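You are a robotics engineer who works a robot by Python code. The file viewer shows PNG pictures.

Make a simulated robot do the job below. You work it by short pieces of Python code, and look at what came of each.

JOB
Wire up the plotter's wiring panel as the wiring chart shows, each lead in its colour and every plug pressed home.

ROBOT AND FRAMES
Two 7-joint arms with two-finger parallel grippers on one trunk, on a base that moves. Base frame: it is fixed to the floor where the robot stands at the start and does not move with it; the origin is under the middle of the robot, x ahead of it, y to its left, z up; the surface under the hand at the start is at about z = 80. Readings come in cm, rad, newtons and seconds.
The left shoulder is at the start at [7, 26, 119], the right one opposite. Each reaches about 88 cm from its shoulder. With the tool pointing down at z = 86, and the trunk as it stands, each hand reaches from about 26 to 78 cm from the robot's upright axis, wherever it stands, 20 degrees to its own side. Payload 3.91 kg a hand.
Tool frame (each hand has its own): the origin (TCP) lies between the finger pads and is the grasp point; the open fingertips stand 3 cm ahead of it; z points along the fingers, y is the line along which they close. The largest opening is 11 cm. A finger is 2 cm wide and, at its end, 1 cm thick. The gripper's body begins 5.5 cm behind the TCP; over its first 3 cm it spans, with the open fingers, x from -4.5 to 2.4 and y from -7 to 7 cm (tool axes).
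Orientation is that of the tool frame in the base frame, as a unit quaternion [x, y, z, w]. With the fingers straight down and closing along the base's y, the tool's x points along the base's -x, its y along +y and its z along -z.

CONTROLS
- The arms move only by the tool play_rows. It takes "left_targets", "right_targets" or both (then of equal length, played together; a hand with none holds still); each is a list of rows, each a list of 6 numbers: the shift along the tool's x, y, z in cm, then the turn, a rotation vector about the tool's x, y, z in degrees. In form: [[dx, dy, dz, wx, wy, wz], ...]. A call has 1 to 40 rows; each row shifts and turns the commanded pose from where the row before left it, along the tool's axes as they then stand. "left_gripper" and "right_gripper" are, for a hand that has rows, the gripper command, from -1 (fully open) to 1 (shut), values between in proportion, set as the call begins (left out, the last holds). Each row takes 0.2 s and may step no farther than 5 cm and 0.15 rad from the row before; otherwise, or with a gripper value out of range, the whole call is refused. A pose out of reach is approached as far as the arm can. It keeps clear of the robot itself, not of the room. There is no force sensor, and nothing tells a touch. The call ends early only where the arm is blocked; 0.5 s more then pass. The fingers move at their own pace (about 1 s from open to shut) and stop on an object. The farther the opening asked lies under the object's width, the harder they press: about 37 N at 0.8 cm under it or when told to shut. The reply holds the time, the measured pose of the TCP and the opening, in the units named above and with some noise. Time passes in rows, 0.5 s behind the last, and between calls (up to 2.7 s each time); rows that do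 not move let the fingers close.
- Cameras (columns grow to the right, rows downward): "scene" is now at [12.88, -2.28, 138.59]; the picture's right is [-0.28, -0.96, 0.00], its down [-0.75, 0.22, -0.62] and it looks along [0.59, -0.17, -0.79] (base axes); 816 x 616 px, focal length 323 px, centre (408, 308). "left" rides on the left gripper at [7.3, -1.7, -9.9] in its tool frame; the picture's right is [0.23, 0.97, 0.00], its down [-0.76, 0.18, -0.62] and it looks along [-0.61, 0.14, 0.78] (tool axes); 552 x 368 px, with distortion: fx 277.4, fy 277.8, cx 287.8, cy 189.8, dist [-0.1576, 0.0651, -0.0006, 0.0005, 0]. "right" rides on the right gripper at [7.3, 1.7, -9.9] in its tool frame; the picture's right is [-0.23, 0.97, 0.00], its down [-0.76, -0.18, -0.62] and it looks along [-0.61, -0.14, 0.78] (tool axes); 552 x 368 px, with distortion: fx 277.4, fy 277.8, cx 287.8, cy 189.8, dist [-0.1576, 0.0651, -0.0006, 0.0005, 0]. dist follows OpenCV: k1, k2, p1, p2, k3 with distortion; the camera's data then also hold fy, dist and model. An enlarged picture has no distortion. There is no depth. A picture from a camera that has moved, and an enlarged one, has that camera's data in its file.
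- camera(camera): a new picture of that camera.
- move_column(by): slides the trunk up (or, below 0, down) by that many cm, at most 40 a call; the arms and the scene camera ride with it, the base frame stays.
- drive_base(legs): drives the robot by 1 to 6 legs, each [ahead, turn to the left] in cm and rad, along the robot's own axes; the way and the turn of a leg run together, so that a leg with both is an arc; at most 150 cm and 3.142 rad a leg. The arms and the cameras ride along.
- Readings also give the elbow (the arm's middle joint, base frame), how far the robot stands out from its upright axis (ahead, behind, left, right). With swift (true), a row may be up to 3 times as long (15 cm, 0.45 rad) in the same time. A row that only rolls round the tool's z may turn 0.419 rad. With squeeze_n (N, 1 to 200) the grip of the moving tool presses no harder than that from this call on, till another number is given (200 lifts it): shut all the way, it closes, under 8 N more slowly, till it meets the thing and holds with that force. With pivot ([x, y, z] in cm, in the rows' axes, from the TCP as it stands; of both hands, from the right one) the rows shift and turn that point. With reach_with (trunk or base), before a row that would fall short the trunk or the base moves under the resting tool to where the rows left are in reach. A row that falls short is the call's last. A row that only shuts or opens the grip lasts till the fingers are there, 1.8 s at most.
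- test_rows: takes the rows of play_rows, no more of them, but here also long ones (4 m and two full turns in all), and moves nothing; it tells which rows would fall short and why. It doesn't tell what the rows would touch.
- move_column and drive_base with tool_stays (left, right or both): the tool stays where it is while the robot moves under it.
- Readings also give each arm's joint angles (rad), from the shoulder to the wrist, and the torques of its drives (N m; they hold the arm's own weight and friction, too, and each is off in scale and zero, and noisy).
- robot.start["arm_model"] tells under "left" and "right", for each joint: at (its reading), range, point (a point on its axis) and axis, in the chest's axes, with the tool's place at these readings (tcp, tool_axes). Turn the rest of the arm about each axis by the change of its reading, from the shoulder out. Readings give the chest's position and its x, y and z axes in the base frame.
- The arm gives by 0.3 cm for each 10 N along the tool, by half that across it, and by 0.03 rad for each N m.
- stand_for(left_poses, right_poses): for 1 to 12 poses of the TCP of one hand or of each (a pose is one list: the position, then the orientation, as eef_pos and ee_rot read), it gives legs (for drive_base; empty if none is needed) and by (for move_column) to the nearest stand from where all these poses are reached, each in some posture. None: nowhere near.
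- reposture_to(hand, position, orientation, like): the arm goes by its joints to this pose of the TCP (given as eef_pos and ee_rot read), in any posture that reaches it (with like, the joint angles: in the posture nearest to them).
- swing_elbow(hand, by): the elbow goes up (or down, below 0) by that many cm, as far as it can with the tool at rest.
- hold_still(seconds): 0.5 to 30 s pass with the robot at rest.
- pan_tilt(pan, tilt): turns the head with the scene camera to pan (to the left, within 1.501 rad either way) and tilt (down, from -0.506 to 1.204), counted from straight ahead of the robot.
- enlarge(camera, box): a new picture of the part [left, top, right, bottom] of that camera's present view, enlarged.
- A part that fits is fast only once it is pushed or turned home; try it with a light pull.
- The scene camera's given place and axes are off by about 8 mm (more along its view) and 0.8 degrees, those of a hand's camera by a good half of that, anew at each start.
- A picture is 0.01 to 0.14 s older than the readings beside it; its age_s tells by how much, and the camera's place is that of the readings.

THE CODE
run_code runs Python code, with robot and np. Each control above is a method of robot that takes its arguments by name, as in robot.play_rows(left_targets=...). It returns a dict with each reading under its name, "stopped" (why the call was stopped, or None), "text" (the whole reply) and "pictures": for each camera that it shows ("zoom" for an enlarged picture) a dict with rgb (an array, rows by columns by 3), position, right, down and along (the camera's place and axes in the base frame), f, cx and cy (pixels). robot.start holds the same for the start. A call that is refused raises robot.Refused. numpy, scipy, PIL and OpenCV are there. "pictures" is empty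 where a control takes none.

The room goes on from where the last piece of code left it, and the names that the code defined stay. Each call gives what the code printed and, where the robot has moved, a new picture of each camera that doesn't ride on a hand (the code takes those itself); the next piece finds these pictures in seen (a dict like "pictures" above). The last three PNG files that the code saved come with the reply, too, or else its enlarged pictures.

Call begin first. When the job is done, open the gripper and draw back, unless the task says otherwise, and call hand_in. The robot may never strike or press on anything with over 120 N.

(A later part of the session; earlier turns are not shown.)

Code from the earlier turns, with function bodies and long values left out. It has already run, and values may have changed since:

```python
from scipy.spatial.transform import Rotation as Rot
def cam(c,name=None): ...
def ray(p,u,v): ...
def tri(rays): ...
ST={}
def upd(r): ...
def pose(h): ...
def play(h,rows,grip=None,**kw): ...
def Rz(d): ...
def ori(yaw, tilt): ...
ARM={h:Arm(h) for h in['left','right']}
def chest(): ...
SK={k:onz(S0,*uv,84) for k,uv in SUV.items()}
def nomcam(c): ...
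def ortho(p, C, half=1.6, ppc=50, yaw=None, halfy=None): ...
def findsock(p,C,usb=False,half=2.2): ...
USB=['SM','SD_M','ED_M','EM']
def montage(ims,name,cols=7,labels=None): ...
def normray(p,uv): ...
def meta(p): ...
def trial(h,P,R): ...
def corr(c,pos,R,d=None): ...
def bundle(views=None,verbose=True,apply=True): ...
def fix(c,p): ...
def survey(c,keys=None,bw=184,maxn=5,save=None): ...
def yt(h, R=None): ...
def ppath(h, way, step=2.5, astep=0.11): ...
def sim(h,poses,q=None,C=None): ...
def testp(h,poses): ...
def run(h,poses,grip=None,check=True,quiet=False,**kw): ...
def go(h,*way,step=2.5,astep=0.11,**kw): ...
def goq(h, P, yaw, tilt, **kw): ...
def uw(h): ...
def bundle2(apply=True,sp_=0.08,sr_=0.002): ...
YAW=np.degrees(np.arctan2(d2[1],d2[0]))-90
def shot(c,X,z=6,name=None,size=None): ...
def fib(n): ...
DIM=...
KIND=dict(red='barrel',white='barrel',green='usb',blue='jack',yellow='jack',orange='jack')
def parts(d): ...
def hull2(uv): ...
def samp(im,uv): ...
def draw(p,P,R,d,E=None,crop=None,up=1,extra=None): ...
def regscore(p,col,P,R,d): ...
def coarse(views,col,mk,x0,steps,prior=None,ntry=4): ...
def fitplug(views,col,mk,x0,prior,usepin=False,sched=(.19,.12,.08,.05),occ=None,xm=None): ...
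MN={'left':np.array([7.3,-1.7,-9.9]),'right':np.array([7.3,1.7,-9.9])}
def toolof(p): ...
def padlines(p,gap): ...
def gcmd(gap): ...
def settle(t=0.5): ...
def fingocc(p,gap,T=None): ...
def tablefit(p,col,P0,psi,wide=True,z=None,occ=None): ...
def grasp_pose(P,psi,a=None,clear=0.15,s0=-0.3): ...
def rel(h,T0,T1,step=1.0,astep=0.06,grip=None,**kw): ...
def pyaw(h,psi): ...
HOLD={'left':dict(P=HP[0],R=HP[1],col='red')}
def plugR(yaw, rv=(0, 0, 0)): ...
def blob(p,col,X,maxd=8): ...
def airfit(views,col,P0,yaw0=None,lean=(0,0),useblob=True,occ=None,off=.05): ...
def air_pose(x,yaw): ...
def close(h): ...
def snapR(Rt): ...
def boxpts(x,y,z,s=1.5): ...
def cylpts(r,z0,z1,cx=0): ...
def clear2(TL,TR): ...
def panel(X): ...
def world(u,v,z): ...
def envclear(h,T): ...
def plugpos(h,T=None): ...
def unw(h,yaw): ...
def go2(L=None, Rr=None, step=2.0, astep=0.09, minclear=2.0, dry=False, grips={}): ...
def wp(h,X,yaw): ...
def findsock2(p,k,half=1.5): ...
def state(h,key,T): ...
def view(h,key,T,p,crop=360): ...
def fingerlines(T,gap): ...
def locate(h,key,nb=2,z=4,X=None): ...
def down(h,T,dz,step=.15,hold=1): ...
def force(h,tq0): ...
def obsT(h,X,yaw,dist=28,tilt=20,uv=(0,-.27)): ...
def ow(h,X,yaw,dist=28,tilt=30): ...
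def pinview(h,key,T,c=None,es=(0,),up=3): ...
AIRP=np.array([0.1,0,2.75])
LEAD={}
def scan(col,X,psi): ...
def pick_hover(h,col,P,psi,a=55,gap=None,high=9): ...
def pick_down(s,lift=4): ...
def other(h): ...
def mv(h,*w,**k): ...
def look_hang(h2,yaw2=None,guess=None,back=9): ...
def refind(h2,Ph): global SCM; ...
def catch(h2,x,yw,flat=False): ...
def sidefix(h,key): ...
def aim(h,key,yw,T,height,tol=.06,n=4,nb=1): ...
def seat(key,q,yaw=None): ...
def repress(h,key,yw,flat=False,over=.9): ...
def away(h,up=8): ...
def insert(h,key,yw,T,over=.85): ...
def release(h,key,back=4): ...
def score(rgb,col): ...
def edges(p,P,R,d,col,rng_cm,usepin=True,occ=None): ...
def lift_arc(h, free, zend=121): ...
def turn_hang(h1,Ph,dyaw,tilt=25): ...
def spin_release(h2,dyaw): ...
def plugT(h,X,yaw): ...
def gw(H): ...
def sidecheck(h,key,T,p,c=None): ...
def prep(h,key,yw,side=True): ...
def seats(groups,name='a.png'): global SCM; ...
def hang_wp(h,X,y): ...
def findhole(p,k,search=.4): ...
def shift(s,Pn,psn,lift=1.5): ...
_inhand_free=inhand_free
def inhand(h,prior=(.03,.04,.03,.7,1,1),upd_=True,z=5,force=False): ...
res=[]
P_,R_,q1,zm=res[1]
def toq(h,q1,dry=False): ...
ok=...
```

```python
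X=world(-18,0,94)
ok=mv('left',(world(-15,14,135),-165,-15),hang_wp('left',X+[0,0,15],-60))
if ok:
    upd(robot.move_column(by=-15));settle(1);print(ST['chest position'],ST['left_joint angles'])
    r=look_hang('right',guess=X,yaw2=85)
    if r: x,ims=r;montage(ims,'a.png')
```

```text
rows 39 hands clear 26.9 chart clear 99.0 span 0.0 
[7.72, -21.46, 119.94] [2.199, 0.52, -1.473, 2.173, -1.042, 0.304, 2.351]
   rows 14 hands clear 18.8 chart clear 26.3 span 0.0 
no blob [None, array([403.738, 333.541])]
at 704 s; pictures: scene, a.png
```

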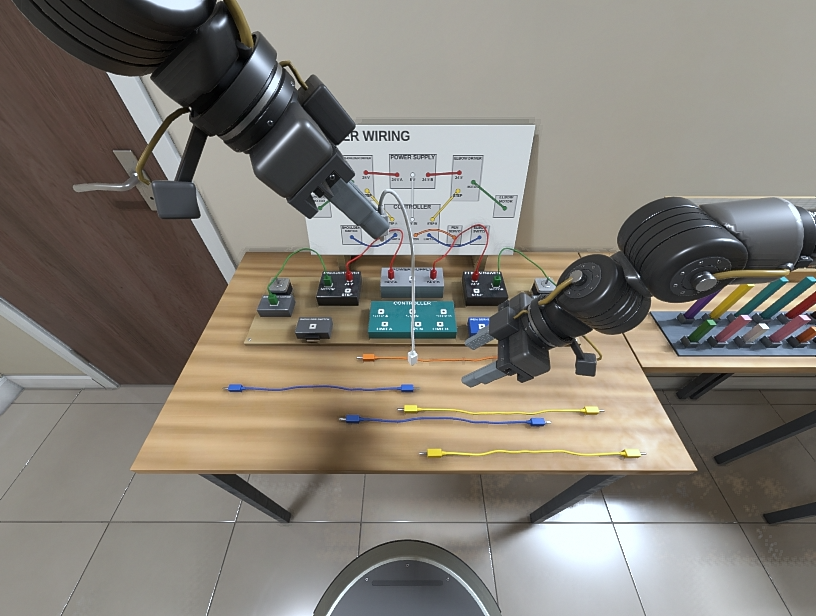

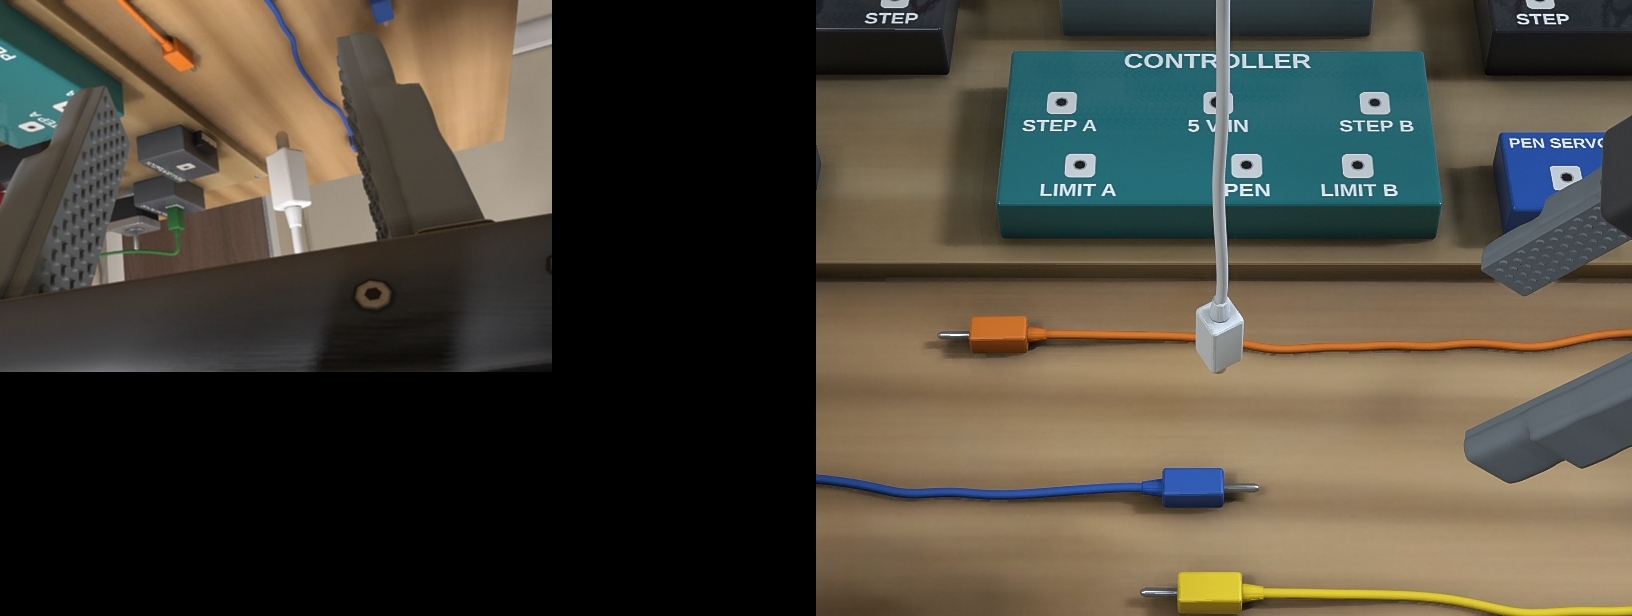

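```python
v=[shot('right',X,2.2),shot('scene',X,5)]
P,e=tri([ray(v[0],290,177),ray(v[1],404,338)]);print(P,e)
_sc2=score
def score(rgb,col):
    if col!='white': return _sc2(rgb,col)
    a=rgb.astype(np.float32);R,G,B=a[...,0],a[...,1],a[...,2];s=R+G+B+20
    return np.clip((.075-(a.max(2)-a.min(2))/s)/.045,0,1)*np.clip((s/3-95)/45,0,1)
v=[shot('right',P,5),shot('scene',P,6)]
x,ims=airfit(v,'white',P,useblob=False,occ=[fingocc(v[0],6),None]);montage(ims,'a.png')
```

```text
[ 51.461 -17.513  93.602] [0.013314590280668078, 0.013314590280666009]
   air [ 51.603 -17.292  93.692] yaw/lean [36.4  0.5 -0.1] off [-0.054 -0.193 -0.038] 149 0.97 sd [0.01 0.07 0.03 1.28 0.48 0.43]
at 704 s; pictures: a.png
```

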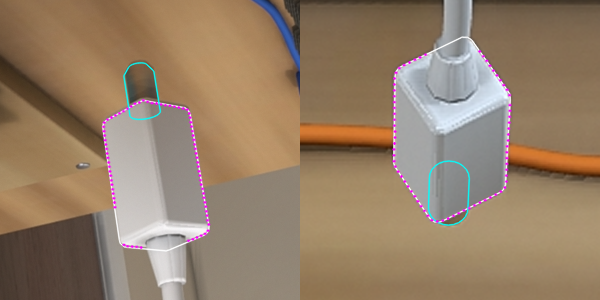

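```python
ok=turn_hang('left',x[:3],-27,35);settle(2)
v=[shot('right',x[:3],4),shot('scene',x[:3],6)]
x,ims=airfit(v,'white',x[:3],useblob=False,occ=[fingocc(v[0],6),None])
yw=x[3]+90*np.round((92-x[3])/90);print(yw)
inhand_free=lambda h: inhand(h,z=6,force=True)[0] if HOLD[h]['col']=='white' else _inhand_free(h)
if 70<yw<115: ims+=catch('right',x,yw)
montage(ims,'a.png',cols=3)
```

```text
rows 10 hands clear 18.7 chart clear 99.0 span 0.0 
   air [ 51.594 -17.317  93.708] yaw/lean [36.5  0.5 -0.2] off [-0.052 -0.169 -0.033] 149 0.97 sd [0.01 0.08 0.03 1.3  0.49 0.46]
126.51807403794226
at 708 s; pictures: scene, a.png
```

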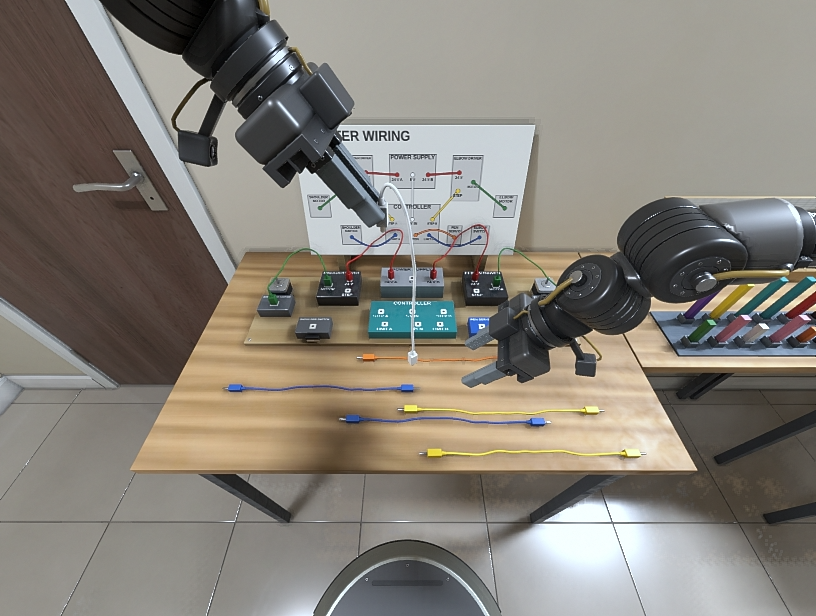

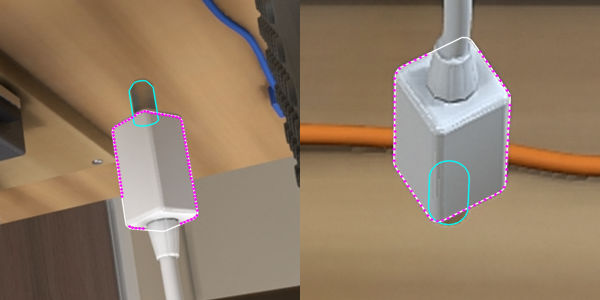

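```python
P,R=pose('left');dv=Rz(YAW)@[5,0,-2.5]
ok=mv('left',(P+dv,uw('left'),35),step=1);settle(2);X=x[:3]+dv
ok=ok and mv('right',(X-ori(120,35)@AIRP-Rz(120)[:,0]*8,-240,35));settle(1);SCM=meta(cam('scene'))
v=[shot('right',X,4),shot('scene',X,6)]
x,ims=airfit(v,'white',X,useblob=False,occ=[fingocc(v[0],6),None]);montage(ims,'a.png')
```

```text
rows 8 hands clear 18.9 chart clear 31.0 span 0.0 
   rows 9 hands clear 17.8 chart clear 19.6 span 0.0 
   air [ 56.261 -16.933  91.131] yaw/lean [36.2  0.3  0.1] off [-0.059 -0.046 -0.039] 84 0.98 sd [0.04 0.09 0.03 1.4  0.55 0.86]
at 715 s; pictures: scene, a.png
```

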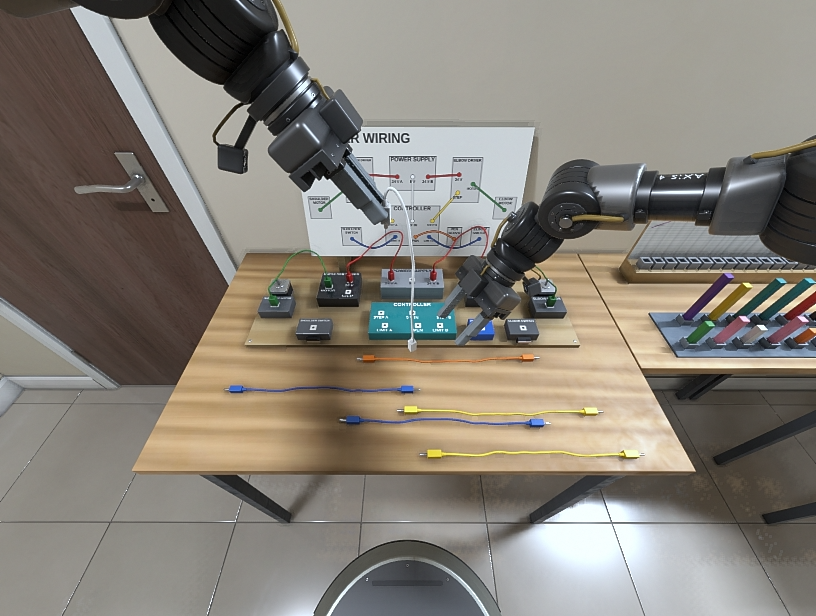

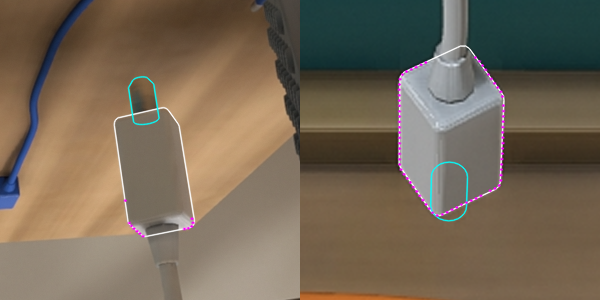

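```python
def score(rgb,col):
    if col!='white': return _sc2(rgb,col)
    a=rgb.astype(np.float32);s=a.sum(2)+20
    return np.clip((.13-(a.max(2)-a.min(2))/s)/.065,0,1)*np.clip((s/3-45)/30,0,1)
_coarse=coarse
def coarse(views,col,mk,x0,steps,prior=None,ntry=4):
    return (np.array(x0,float),0) if col=='white' else _coarse(views,col,mk,x0,steps,prior,ntry)
v=[shot('right',X,4),shot('scene',X,6)]
x,ims=airfit(v,'white',x[:3],x[3],useblob=False,occ=[fingocc(v[0],6),None])
ims+=catch('right',x,x[3]+90)
montage(ims,'a.png',cols=3)
```

```text
air [ 56.231 -16.853  91.135] yaw/lean [35.1  0.4  0.6] off [-0.066 -0.127 -0.018] 153 0.96 sd [0.03 0.07 0.03 0.71 0.52 0.41]
   rows 2 hands clear 14.7 chart clear 19.9 span 0.0 
   air [ 56.088 -16.929  91.159] yaw/lean [126.3   0.2   0.5] off [ 0.021 -0.058  0.038] 157 0.97 sd [0.03 0.06 0.03 0.65 0.48 0.41]
   air [ 56.229 -16.967  91.208] yaw/lean [126.1  -0.7   0.3] off [] 83 1.0 sd [0.03 0.07 0.04 0.77 2.5  1.4 ]
   in tool [0.213 0.068 2.708]
gap 1.08
   inhand right d [ 0.   -0.03 -0.04  0.03  0.05 -0.13] P [ 0.245 -0.029  2.724] dir [ 0.568 -0.002  0.823] pitch 55.4 41 0.93
at 723 s; pictures: scene, a.png
```

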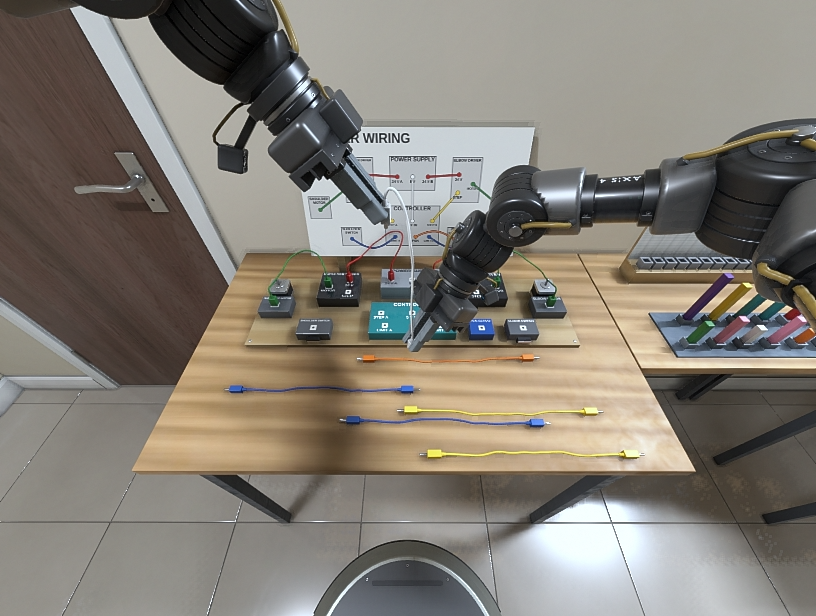

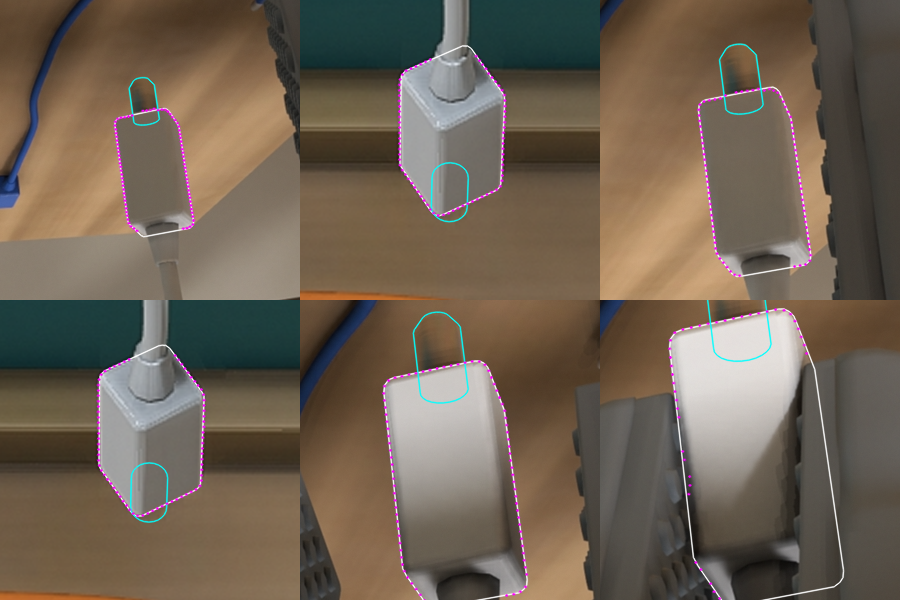

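```python
h,key,yw='left','P_5',-5
ok=go2([wp(h,world(-7,6,108),-45),wp(h,world(3,1,97),-12),wp(h,SK[key]+[0,0,6],yw)],[wp('right',world(-11,-9,96),95),wp('right',world(-4,-17,97),65),wp('right',world(-3,-17,95),65)])
if ok:
    T,ims=prep(h,key,yw,side=False);im,rd=pinview(h,key,T,es=(-.1,0,.1))
    montage([ims[0][30:330,30:330]]+im,'a.png');shot('scene',world(5,-3,90),3,'b.png')
```

```text
rows 28 hands clear 10.6 chart clear 8.5 span 26.0 
   rows 5 hands clear 10.1 chart clear 8.1 span 22.1 
   inhand left d [ 0.    0.1  -0.01 -0.07  0.01 -0.18] P [-0.434  0.093  2.999] dir [ 0.575 -0.     0.818] pitch 54.9 23 0.52
   locate left ['P_5', 'ED_ST'] d [ 0.05  0.01 -0.01] res 0.1 sd [0.02 0.03 0.02]
    [-0.05 -0.08  2.14] [-0.05 -0.08  1.22] 0.4
   locate right ['ED_ST'] d [ 0.04 -0.06 -0.01] res 0.1 sd [0.06 0.05 0.06]
at 731 s; pictures: scene, a.png, b.png
```

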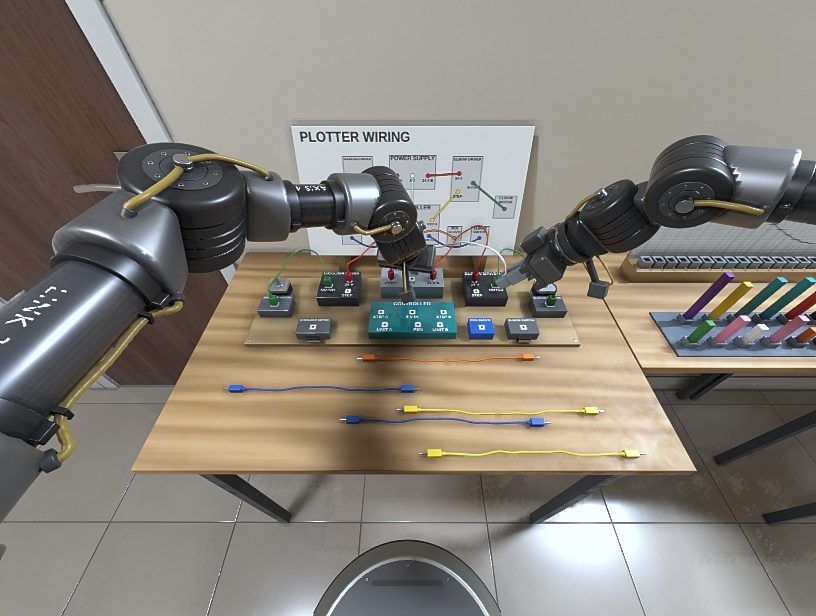

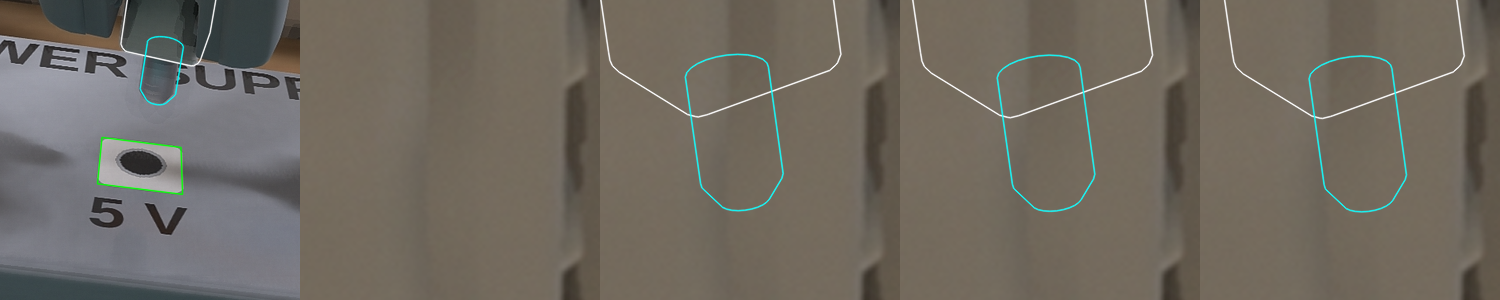

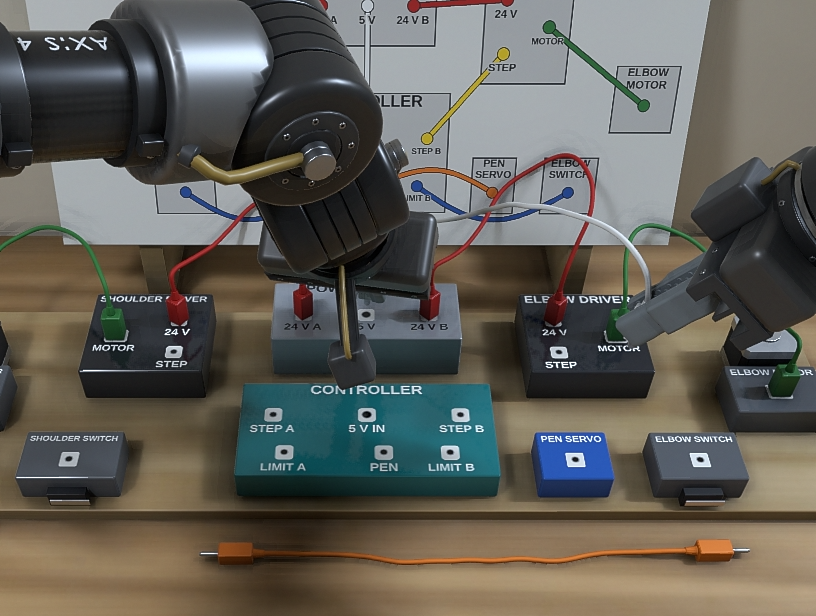

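```python
mv('right',wp('right',world(-3,-17,95),86));settle()
T,p,obs=locate(h,key,nb=3)
im,rd=pinview(h,key,T,es=(-.12,0,.12));montage(im,'a.png')
```

```text
rows 7 hands clear 10.2 chart clear 16.2 span 22.2 
   locate left ['P_5', 'ED_ST'] d [ 0.05  0.01 -0.01] res 0.0 sd [0.02 0.03 0.02]
   locate right ['P_5', 'ED_ST'] d [-0.06 -0.02  0.04] res 0.2 sd [0.04 0.02 0.05]
at 734 s; pictures: scene, a.png
```

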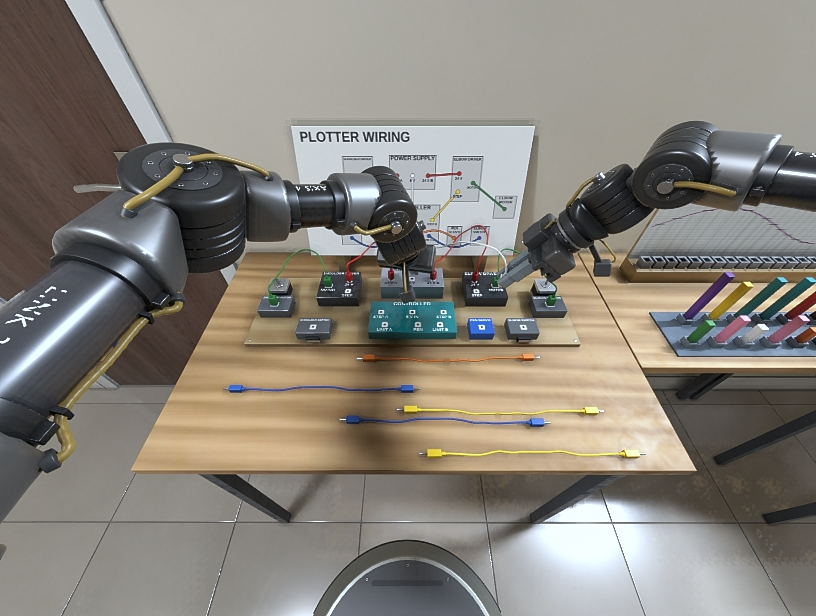

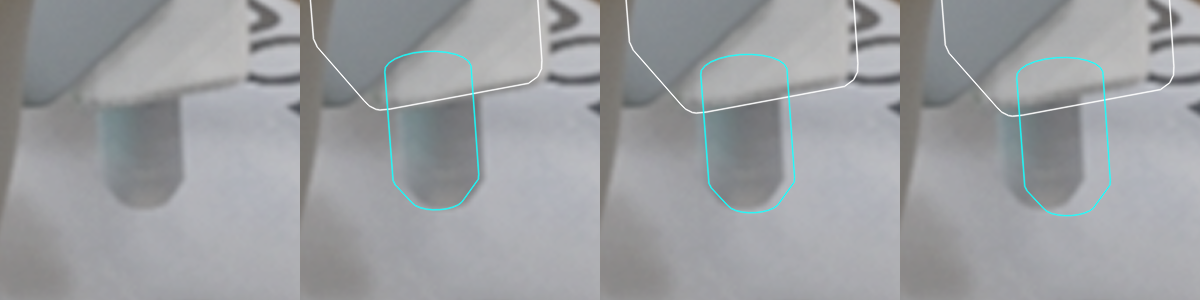

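```python
HOLD[h]['P']=HOLD[h]['P']+T[1].T@(rd*-.07)
ok,T,ims=insert(h,key,yw,T);print(ok)
T,p,obs=locate(h,key);_,q,o2=locate('right',key,nb=2,z=6,X=SK[key]+[0,0,1])
montage(ims+[view(h,key,T,q)],'a.png')
```

```text
locate left ['P_5', 'ED_ST'] d [-0.11 -0.04  0.01] res 0.1 sd [0.02 0.03 0.02]
   face [-0.06 -0.01  1.45] tip [-0.06 -0.01  0.53] lean 0.1
   locate left ['ED_ST'] d [-0.07 -0.05 -0.02] res 0.1 sd [0.06 0.06 0.04]
   stage1 [ 0.01 -0.05  0.57] [ 0.02 -0.05 -0.35] [ 5.8 -2.9  3.8]
   locate left ['ED_ST'] d [-0.07 -0.05 -0.01] res 0.1 sd [0.06 0.06 0.04]
   stage2 [-0.07  0.03  0.06] lean 1.0 [ 4.8 -2.2  9. ]
   locate left ['ED_ST'] d [ 0.04  0.05 -0.03] res 0.1 sd [0.06 0.06 0.04]
   more   [-0.11  0.04  0.07] [ 5.7 -2.3 12. ]
   inhand left d [ 0.   -0.06  0.06  0.02 -0.01  0.04] P [-0.467 -0.08   2.917] dir [0.576 0.004 0.817] pitch 54.8 32 0.78
   after in-hand refit [-0.11  0.04  0.07]
True
   locate left ['ED_ST'] d [-0.03 -0.03  0.01] res 0.0 sd [0.06 0.06 0.04]
   locate right ['ED_ST', 'C_SA', 'C_5', 'C_SB', 'C_LA', 'C_PEN', 'C_LB'] d [-0.11 -0.07  0.05] res 1.2 sd [0.03 0.01 0.03]
at 742 s; pictures: scene, a.png
```

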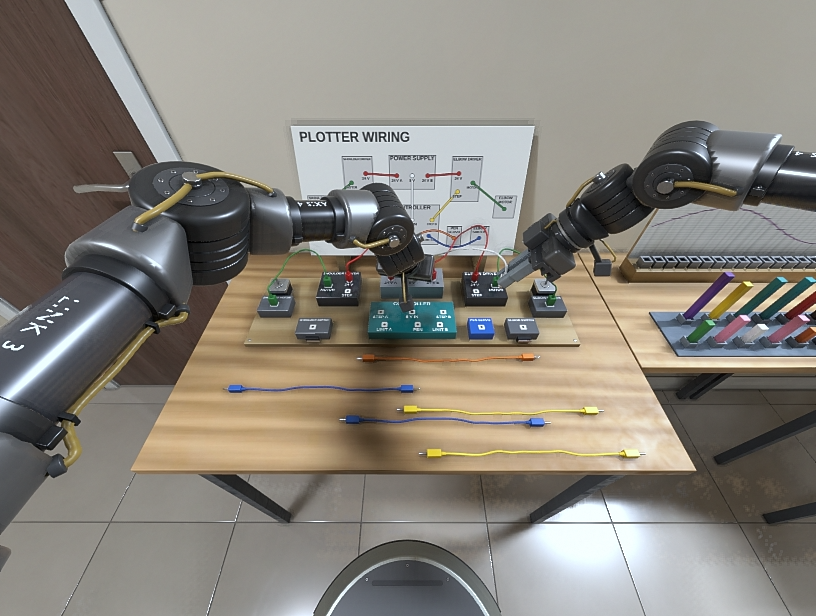

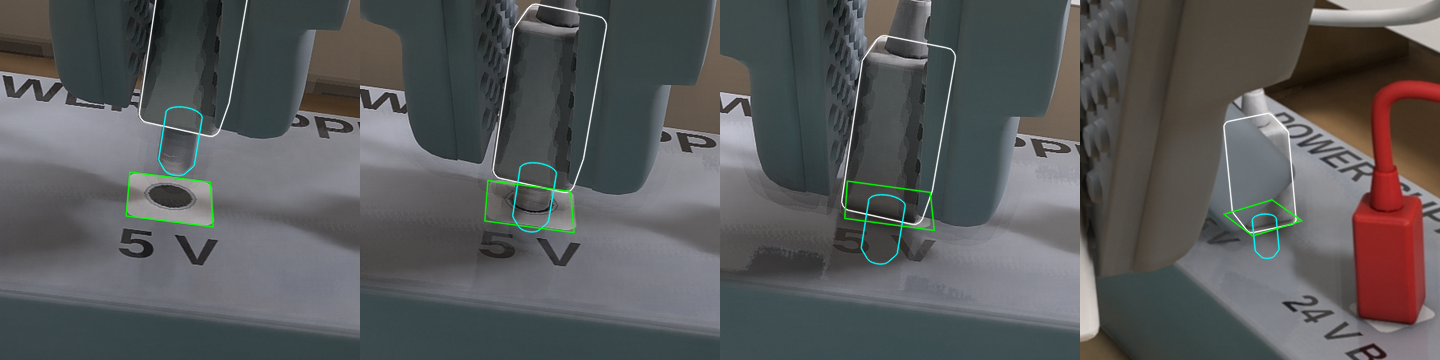

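```python
def gapof(h,key,T):
    # height of the plug's face, given that it stands on the socket's axis
    f=state(h,key,T)[0];c=T[0]+T[1]@MN[h]-SK[key];r=f-c;t=-(f[:2]@r[:2])/(r[:2]@r[:2]);return f[2]+t*r[2]
print(gapof(h,key,T))
def insert(h,key,yw,T,over=.85):
    Lp=DIM[KIND[HOLD[h]['col']]]['Lp'];ims=[]
    T,p=aim(h,key,yw,T,Lp+(.5 if key not in USB else .7));ims.append(view(h,key,T,p));s=state(h,key,T)
    if np.linalg.norm(s[1][:2])>.1: print('AIM POOR');return False,T,ims
    tq0=np.array(ST[h+'_joint torques']);h0=s[0][2];c=s[1][2]+.7
    down(h,T,c);settle();T,p,obs=locate(h,key,nb=2);s=state(h,key,T);print('   stage1',s[0].round(2),s[1].round(2),force(h,tq0).round(1));ims.append(view(h,key,T,p))
    if s[1][2]>-.19: print('NOT ENTERED');down(h,T,-c);settle();T,p,obs=locate(h,key);return False,T,ims
    down(h,T,h0+over-c);settle();T,p,obs=locate(h,key,nb=2);s=state(h,key,T);z=gapof(h,key,T);print('   stage2',s[0].round(2),'gap %.2f lean %.1f'%(z,s[2]),force(h,tq0).round(1));tot=over
    for i in range(3):
        down(h,T,.25);tot+=.25;settle();T,p,obs=locate(h,key,nb=2);z1=gapof(h,key,T);print('   more  ',state(h,key,T)[0].round(2),'gap %.2f'%z1,force(h,tq0).round(1))
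        if abs(z1-z)<.06 and z1<.1: break
        z=z1
    im,_=inhand(h,upd_=True,z=6);z=gapof(h,key,T);print('   after in-hand refit gap %.2f'%z)
    ims.append(view(h,key,T,p));good=z<.1
    down(h,T,-tot+.25,step=.25)
    return good,T,ims
release(h,key);P,R=pose(h)
ok=mv(h,(P+Rz(YAW)@[-4,2,5],uw(h),35),(world(-6,19,97),-50,35),grips={h:gcmd(3)})
h,key,yw='right','C_5',48
ok=ok and go2([(world(-6,19,96),-55,35)],[wp(h,SK[key]+[0,0,7],yw)],grips={'left':gcmd(10)})
if ok:
    T,ims=prep(h,key,yw,side=False);im,rd=pinview(h,key,T,es=(-.12,0,.12))
    montage([ims[0][30:330,30:330]]+im,'a.png');shot('scene',world(5,-3,90),3,'b.png')
```

```text
-0.014489354484901611
   rows 17 hands clear 11.0 chart clear 10.8 span 0.0 
   rows 12 hands clear 12.5 chart clear 15.4 span 0.0 
   rows 6 hands clear 11.3 chart clear 15.0 span 0.0 
   inhand right d [ 0.    0.08 -0.01  0.1   0.02 -0.14] P [0.249 0.047 2.739] dir [ 0.57  -0.005  0.822] pitch 55.3 31 0.84
   locate right ['C_5', 'C_PEN', 'C_SB'] d [-0.08 -0.08 -0.  ] res 0.6 sd [0.02 0.02 0.02]
    [0.06 0.04 2.16] [0.06 0.04 1.24] 0.3
   locate left ['C_SA', 'C_5', 'C_SB', 'C_PEN', 'SD_ST'] d [ 0.03 -0.01 -0.01] res 0.4 sd [0.03 0.02 0.03]
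at 754 s; pictures: scene, a.png, b.png
```

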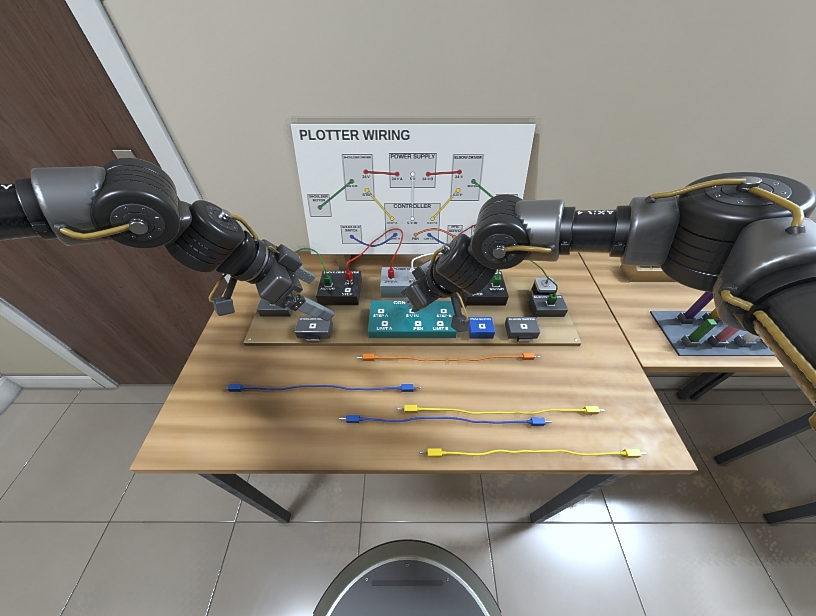

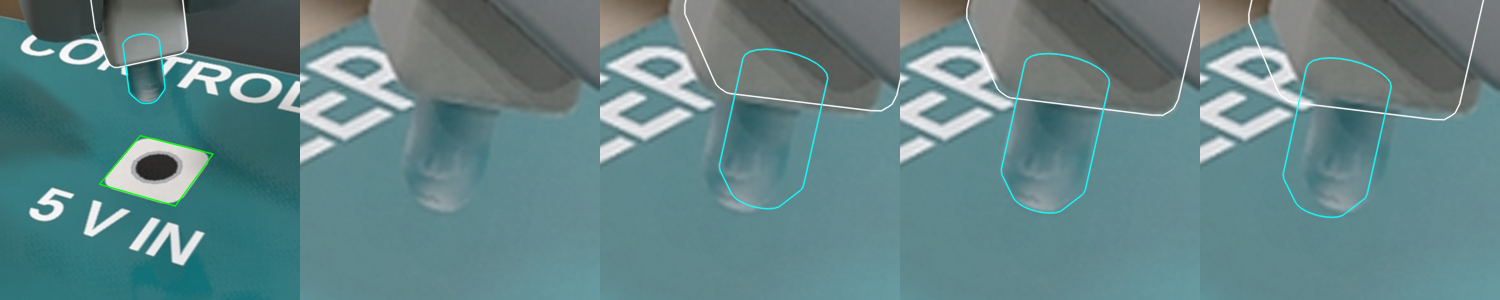

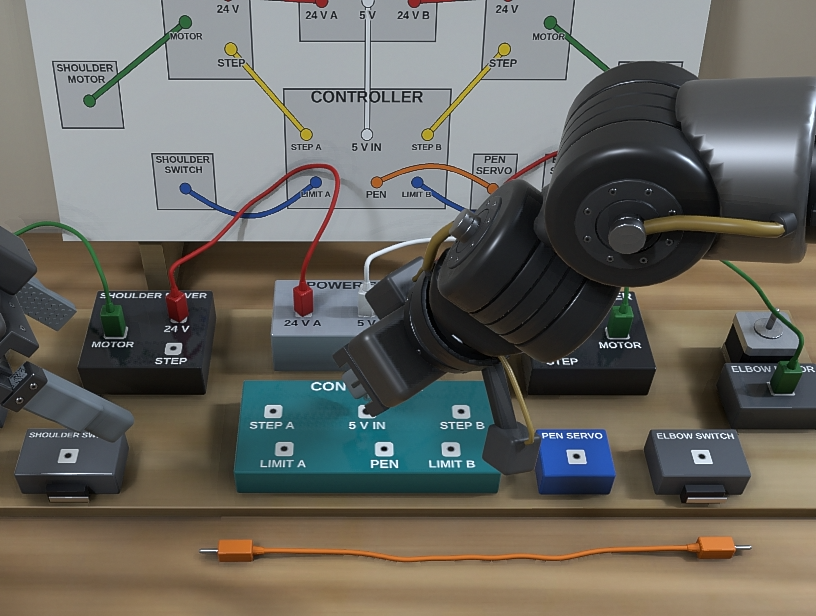

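```python
ok,T,ims=insert(h,key,yw,T);print(ok);montage(ims,'a.png')
def park():
    return go2([(world(-18,34,108),-110,5)],[(world(-18,-34,108),-260,5)],grips={'left':gcmd(4),'right':gcmd(4)})
if ok:
    release(h,key);away(h,8);park();settle()
    shot('scene',world(4,0,88),2.2,'b.png')
```

```text
locate right ['C_5', 'C_SB', 'C_LB'] d [-0.13  0.03  0.02] res 0.3 sd [0.02 0.02 0.02]
   face [ 0.05 -0.04  1.43] tip [ 0.06 -0.04  0.51] lean 0.5
   locate right ['C_5', 'C_SB', 'C_LB'] d [-0.12  0.03  0.02] res 0.3 sd [0.02 0.02 0.02]
   face [ 0.05 -0.04  1.44] tip [ 0.06 -0.03  0.52] lean 0.5
   locate right ['C_5', 'C_SB', 'C_LB'] d [-0.01  0.09 -0.02] res 0.3 sd [0.02 0.02 0.02]
   face [-0.05  0.06  1.42] tip [-0.05  0.06  0.5 ] lean 0.4
   locate right ['C_5', 'C_SB', 'C_LB'] d [0.04 0.03 0.02] res 0.6 sd [0.02 0.02 0.02]
   face [-0.02 -0.03  1.39] tip [-0.02 -0.02  0.47] lean 0.4
   locate right ['C_SB', 'C_LB', 'C_PEN'] d [0.11 0.   0.03] res 0.5 sd [0.02 0.02 0.02]
   stage1 [-0.03 -0.01  0.62] [-0.03 -0.01 -0.3 ] [ 1.3 -0.2  5.1]
   locate right ['C_SB', 'C_LB', 'C_PEN'] d [0.05 0.04 0.13] res 0.2 sd [0.02 0.02 0.02]
   stage2 [-0.02 -0.    0.02] gap 0.01 lean 0.6 [-1.4 -1.  16.3]
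   locate right ['C_SB', 'C_LB', 'C_PEN'] d [-0.05 -0.01  0.05] res 0.3 sd [0.02 0.02 0.02]
   more   [-0.03 -0.    0.02] gap 0.01 [-1.7 -3.2 21.7]
   inhand right d [ 0.    0.09 -0.1   0.06  0.02 -0.17] P [0.327 0.056 2.783] dir [ 0.569 -0.005  0.822] pitch 55.3 27 0.67
   after in-hand refit gap 0.01
True
   rows 7 hands clear 13.0 chart clear 17.0 span 0.0 
   rows 19 hands clear 15.8 chart clear 19.5 span 0.0
at 775 s; pictures: scene, a.png, b.png
```

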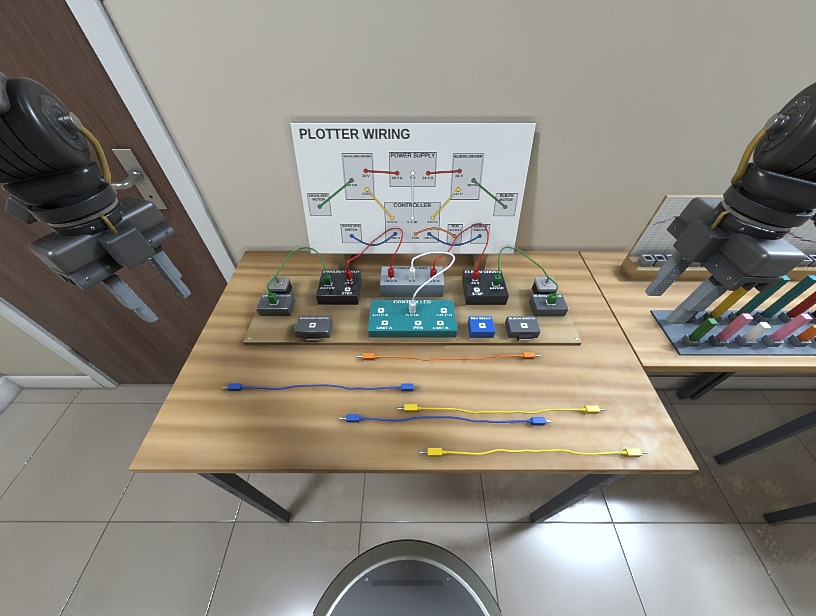

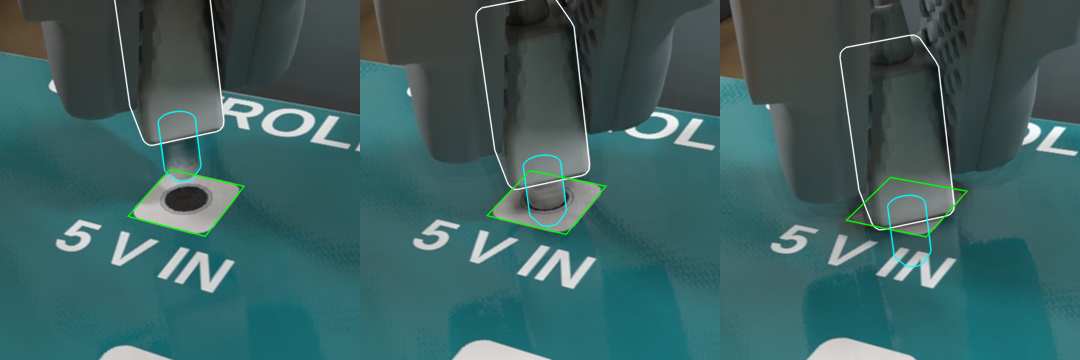

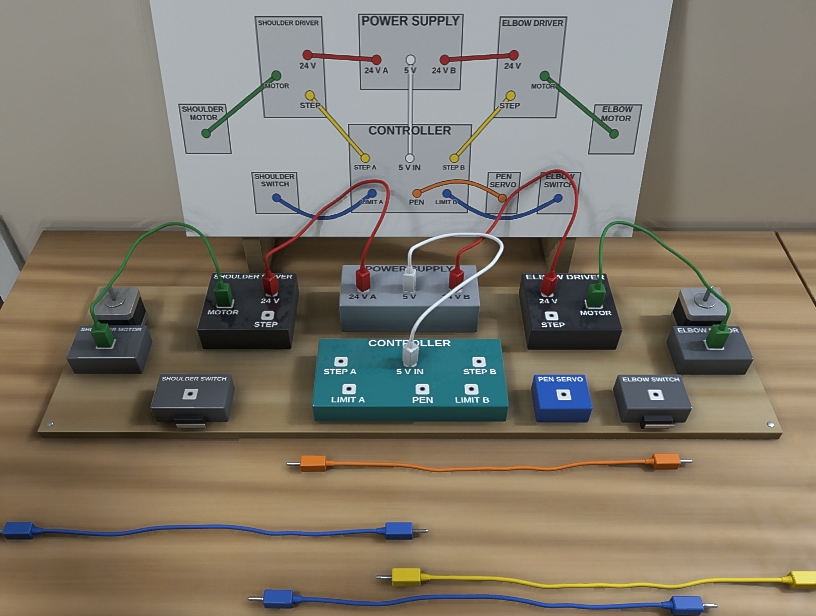

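```python
seats([['P_5','C_5']],'b.png')
mv('right',(world(-22,-16,102),-170,-20),(world(-28,-8,96),-84,-50))
s=pick_hover('right','yellow',*LEAD['y2']['ends'][0])
ims=pick_down(s);montage(ims,'a.png')
```

```text
locate scene ['SD_ST', 'C_SA', 'C_SB', 'C_LA', 'C_PEN', 'C_LB', 'ED_ST', 'PS'] d [-0.01  0.02 -0.  ] res 0.7 sd [0.04 0.05 0.04]
  seat P_5 gap -0.035 yaw -6 side 0.00 11 1.0
  seat C_5 gap -0.002 yaw 46 side -0.05 61 0.9
   rows 41 hands clear 37.2 chart clear 32.8 span 0.0 right hand would fall short: row 13, 14, 15, 16, 17, 18, 19, 20, 21 (row 13: joint 3, 4 at its end (1 is at the shoulder); short by 1.4 cm and 0.209 rad; another posture of the arm reaches the last pose; with reach_with the robot looks for a place from which the rows are in reach)
NOT RUN
   rows 39 hands clear 37.4 chart clear 33.4 span 0.0 right hand would fall short: row 16, 17, 18, 19, 20, 21, 22, 23, 24, 25, 26, 27, 28, 29, 31 (row 16: joint 3, 4 at its end (1 is at the shoulder); short by 0.9 cm and 0.087 rad; another posture of the arm reaches the last pose; with reach_with the robot looks for a place from which the rows are in reach)
NOT RUN
Traceback (most recent call last):
  File "code105", line 5, in <module>
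    ims=pick_down(s);montage(ims,'a.png')
  File "code45", line 18, in pick_down
    h,col,P,psi,T,a,ims=[s[k] for k in('h','col','P','psi','T','a','ims')]
                         ~^^^
TypeError: 'NoneType' object is not subscriptable
at 775 s; pictures: scene, b.png
```

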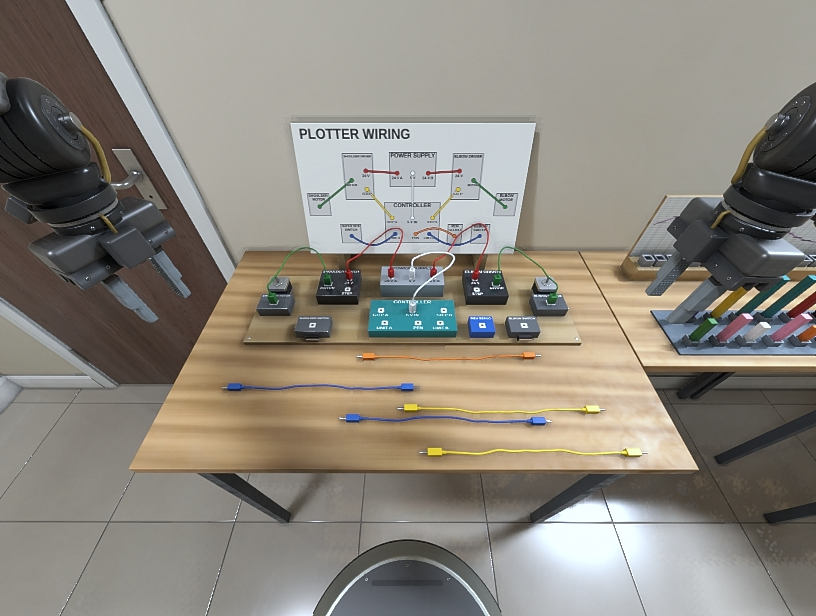

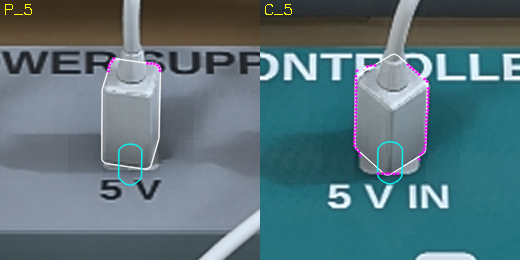

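```python
print(ST['right_joint angles'])
ok=mv('right',(world(-16,-8,106),-200,5),(world(-18,0,104),-110,-20),(world(-26,-2,96),-84,-50))
s=ok and pick_hover('right','yellow',*LEAD['y2']['ends'][0])
if s: ims=pick_down(s);montage(ims,'a.png')
```

```text
[2.361, 0.88, -2.183, 2.059, -1.295, 0.48, 1.049]
   rows 47 hands clear 21.2 chart clear 26.5 span 0.0 
   rows 6 hands clear 31.7 chart clear 38.3 span 0.0 
   rows 7 hands clear 37.5 chart clear 40.4 span 0.0 
   hover fit [ 41.167 -23.616  80.6  ] 83.2 13 0.54
   fit [ 41.261 -23.571  80.6  ] 83.4 24 0.67 off [-0.11 -0.13  0.54] reading z off 0.55
   fit [ 41.303 -23.47   80.6  ] 96.8 39 0.9 off [-0.65 -0.2   0.1 ] reading z off 0.02
   again off [ 0.12 -0.39 -0.01]
gap 1.07
   inhand right d [-0.09  0.   -0.4   0.03  0.03 -0.06] P [0.226 0.018 3.408] dir [ 0.58  -0.001  0.815] pitch 54.6 31 0.94
   size-based minus prior depth -0.18 -> [0.246 0.024 3.368]
at 801 s; pictures: scene, a.png
```

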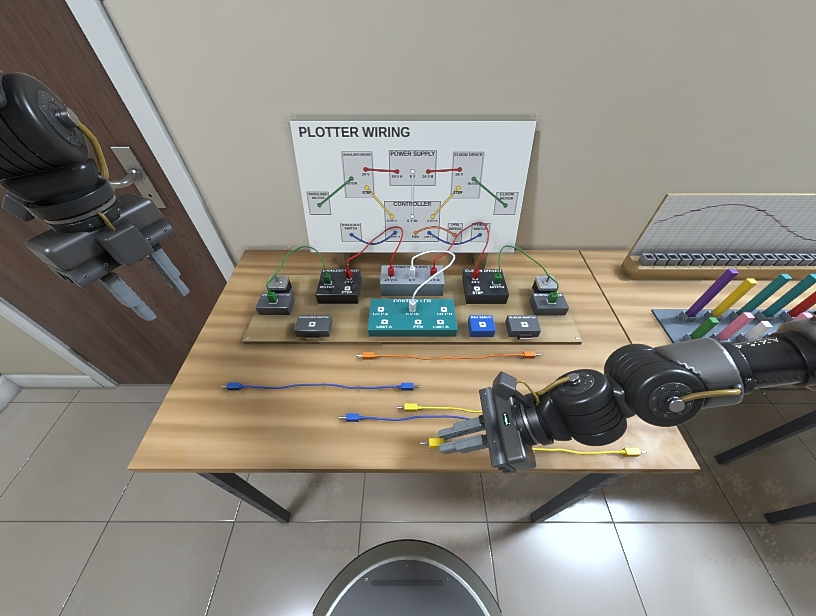

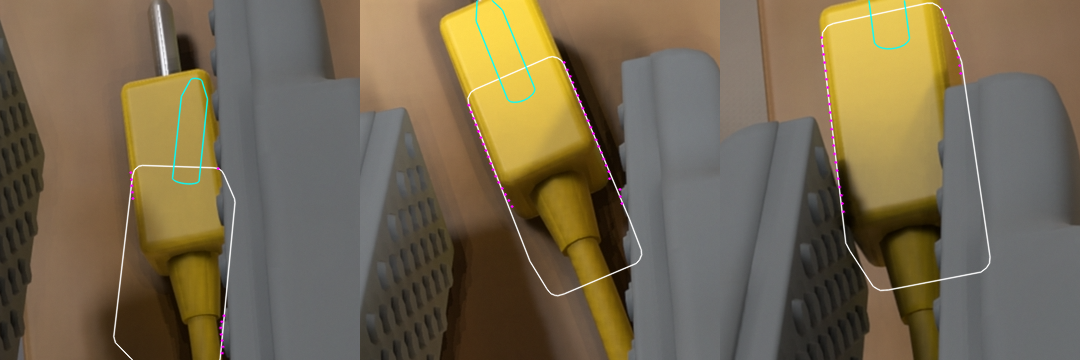

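```python
_sc3=score
def score(rgb,col):
    a=rgb.astype(np.float32);R,G,B=a[...,0],a[...,1],a[...,2]
    if col=='yellow':
        hue=60*(G-B)/np.maximum(R-B,1);return np.clip((hue-37)/5,0,1)*np.clip(((R-B)/(R+5)-.38)/.12,0,1)*(hue<75)
    return _sc3(rgb,col)
h='right';T=toolof(fix(h,cam(h)));rel(h,T,(T[0]-[0,0,3.95],T[1]),step=.8);settle()
play(h,[[0]*6]*3,grip=gcmd(2.4));settle();HOLD[h]=None
P,R=pose(h);mv(h,(P+[0,0,2.2],uw(h),-55));settle()
s=pick_hover('right','yellow',*LEAD['y2']['ends'][0],high=2.5)
p=shot(h,s['P'],5);montage([s['ims'][0],(np.repeat(score(p['rgb'],'yellow')[...,None],3,2)*255).astype(np.uint8)],'a.png')
```

```text
rows 2 hands clear 40.4 chart clear 40.1 span 0.0 
   rows 1 hands clear 39.5 chart clear 40.4 span 0.0 
   rows 1 hands clear 39.7 chart clear 40.4 span 0.0 
   hover fit [ 41.269 -22.373  80.6  ] 97.8 76 0.97
at 807 s; pictures: scene, a.png
```

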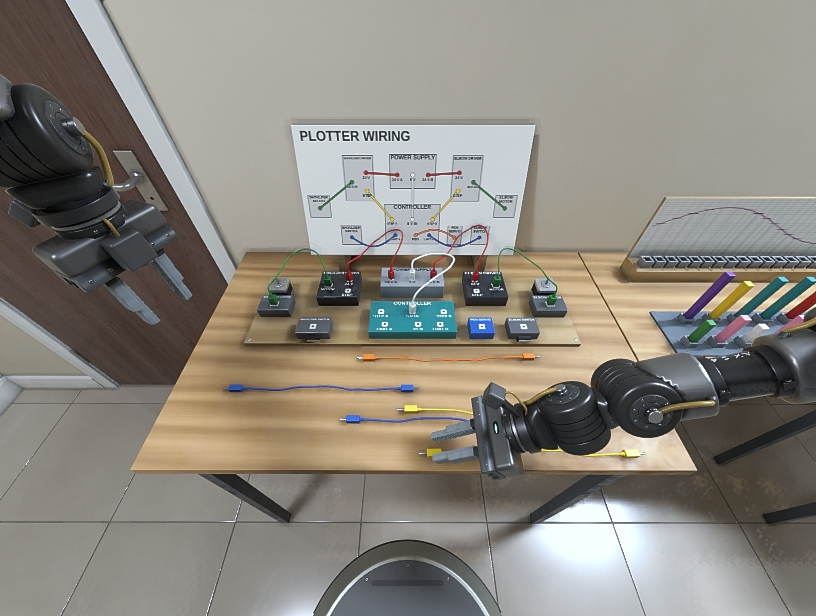

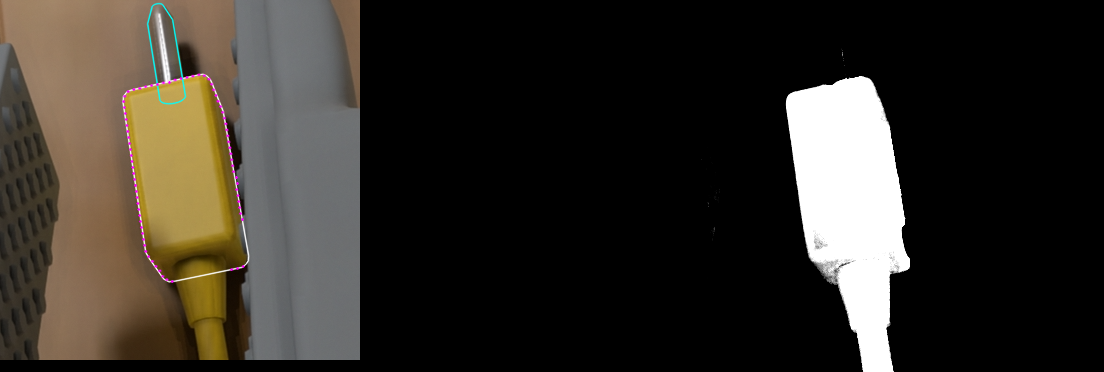

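```python
ims=pick_down(s);u=uw('right')
ok=mv('right',(world(-28,-6,98),u,-55),(world(-27,-4,112),u,-48),(world(-25,-3,121),u,-40))
X=world(-16,2,95)
ok=ok and mv('right',(world(-17,-4,122),-180,-10),hang_wp('right',X,62))
r=ok and look_hang('left',guess=X)
if r: x,im=r;montage([ims[-1][30:330,30:330]]+im,'a.png')
```

```text
fit [ 41.389 -22.362  80.6  ] 97.4 83 1.0 off [0.08 0.05 0.52] reading z off 0.65
   fit [ 41.282 -22.331  80.6  ] 97.4 83 0.99 off [-0.01 -0.11  0.08] reading z off 0.11
gap 1.08
   inhand right d [ 0.11 -0.03 -0.02  0.03 -0.01 -0.14] P [-0.476 -0.049  3.201] dir [ 0.573 -0.002  0.82 ] pitch 55.1 40 0.88
   size-based minus prior depth 0.01 -> [-0.426 -0.035  3.113]
   rows 25 hands clear 29.2 chart clear 40.0 span 0.0 
   rows 49 hands clear 25.1 chart clear 99.0 span 0.0 
   rows 15 hands clear 17.0 chart clear 32.1 span 0.0 
   blob [ 52.941 -15.314  94.765] [0.04 0.04] guess [ 54.011 -15.418  95.   ]
   air [ 52.988 -15.322  94.691] yaw/lean [73.3 -1.7  2.1] off [-0.107 -0.011 -0.004] 160 0.97 sd [0.04 0.06 0.02 1.23 0.52 0.58]
at 836 s; pictures: scene, a.png
```

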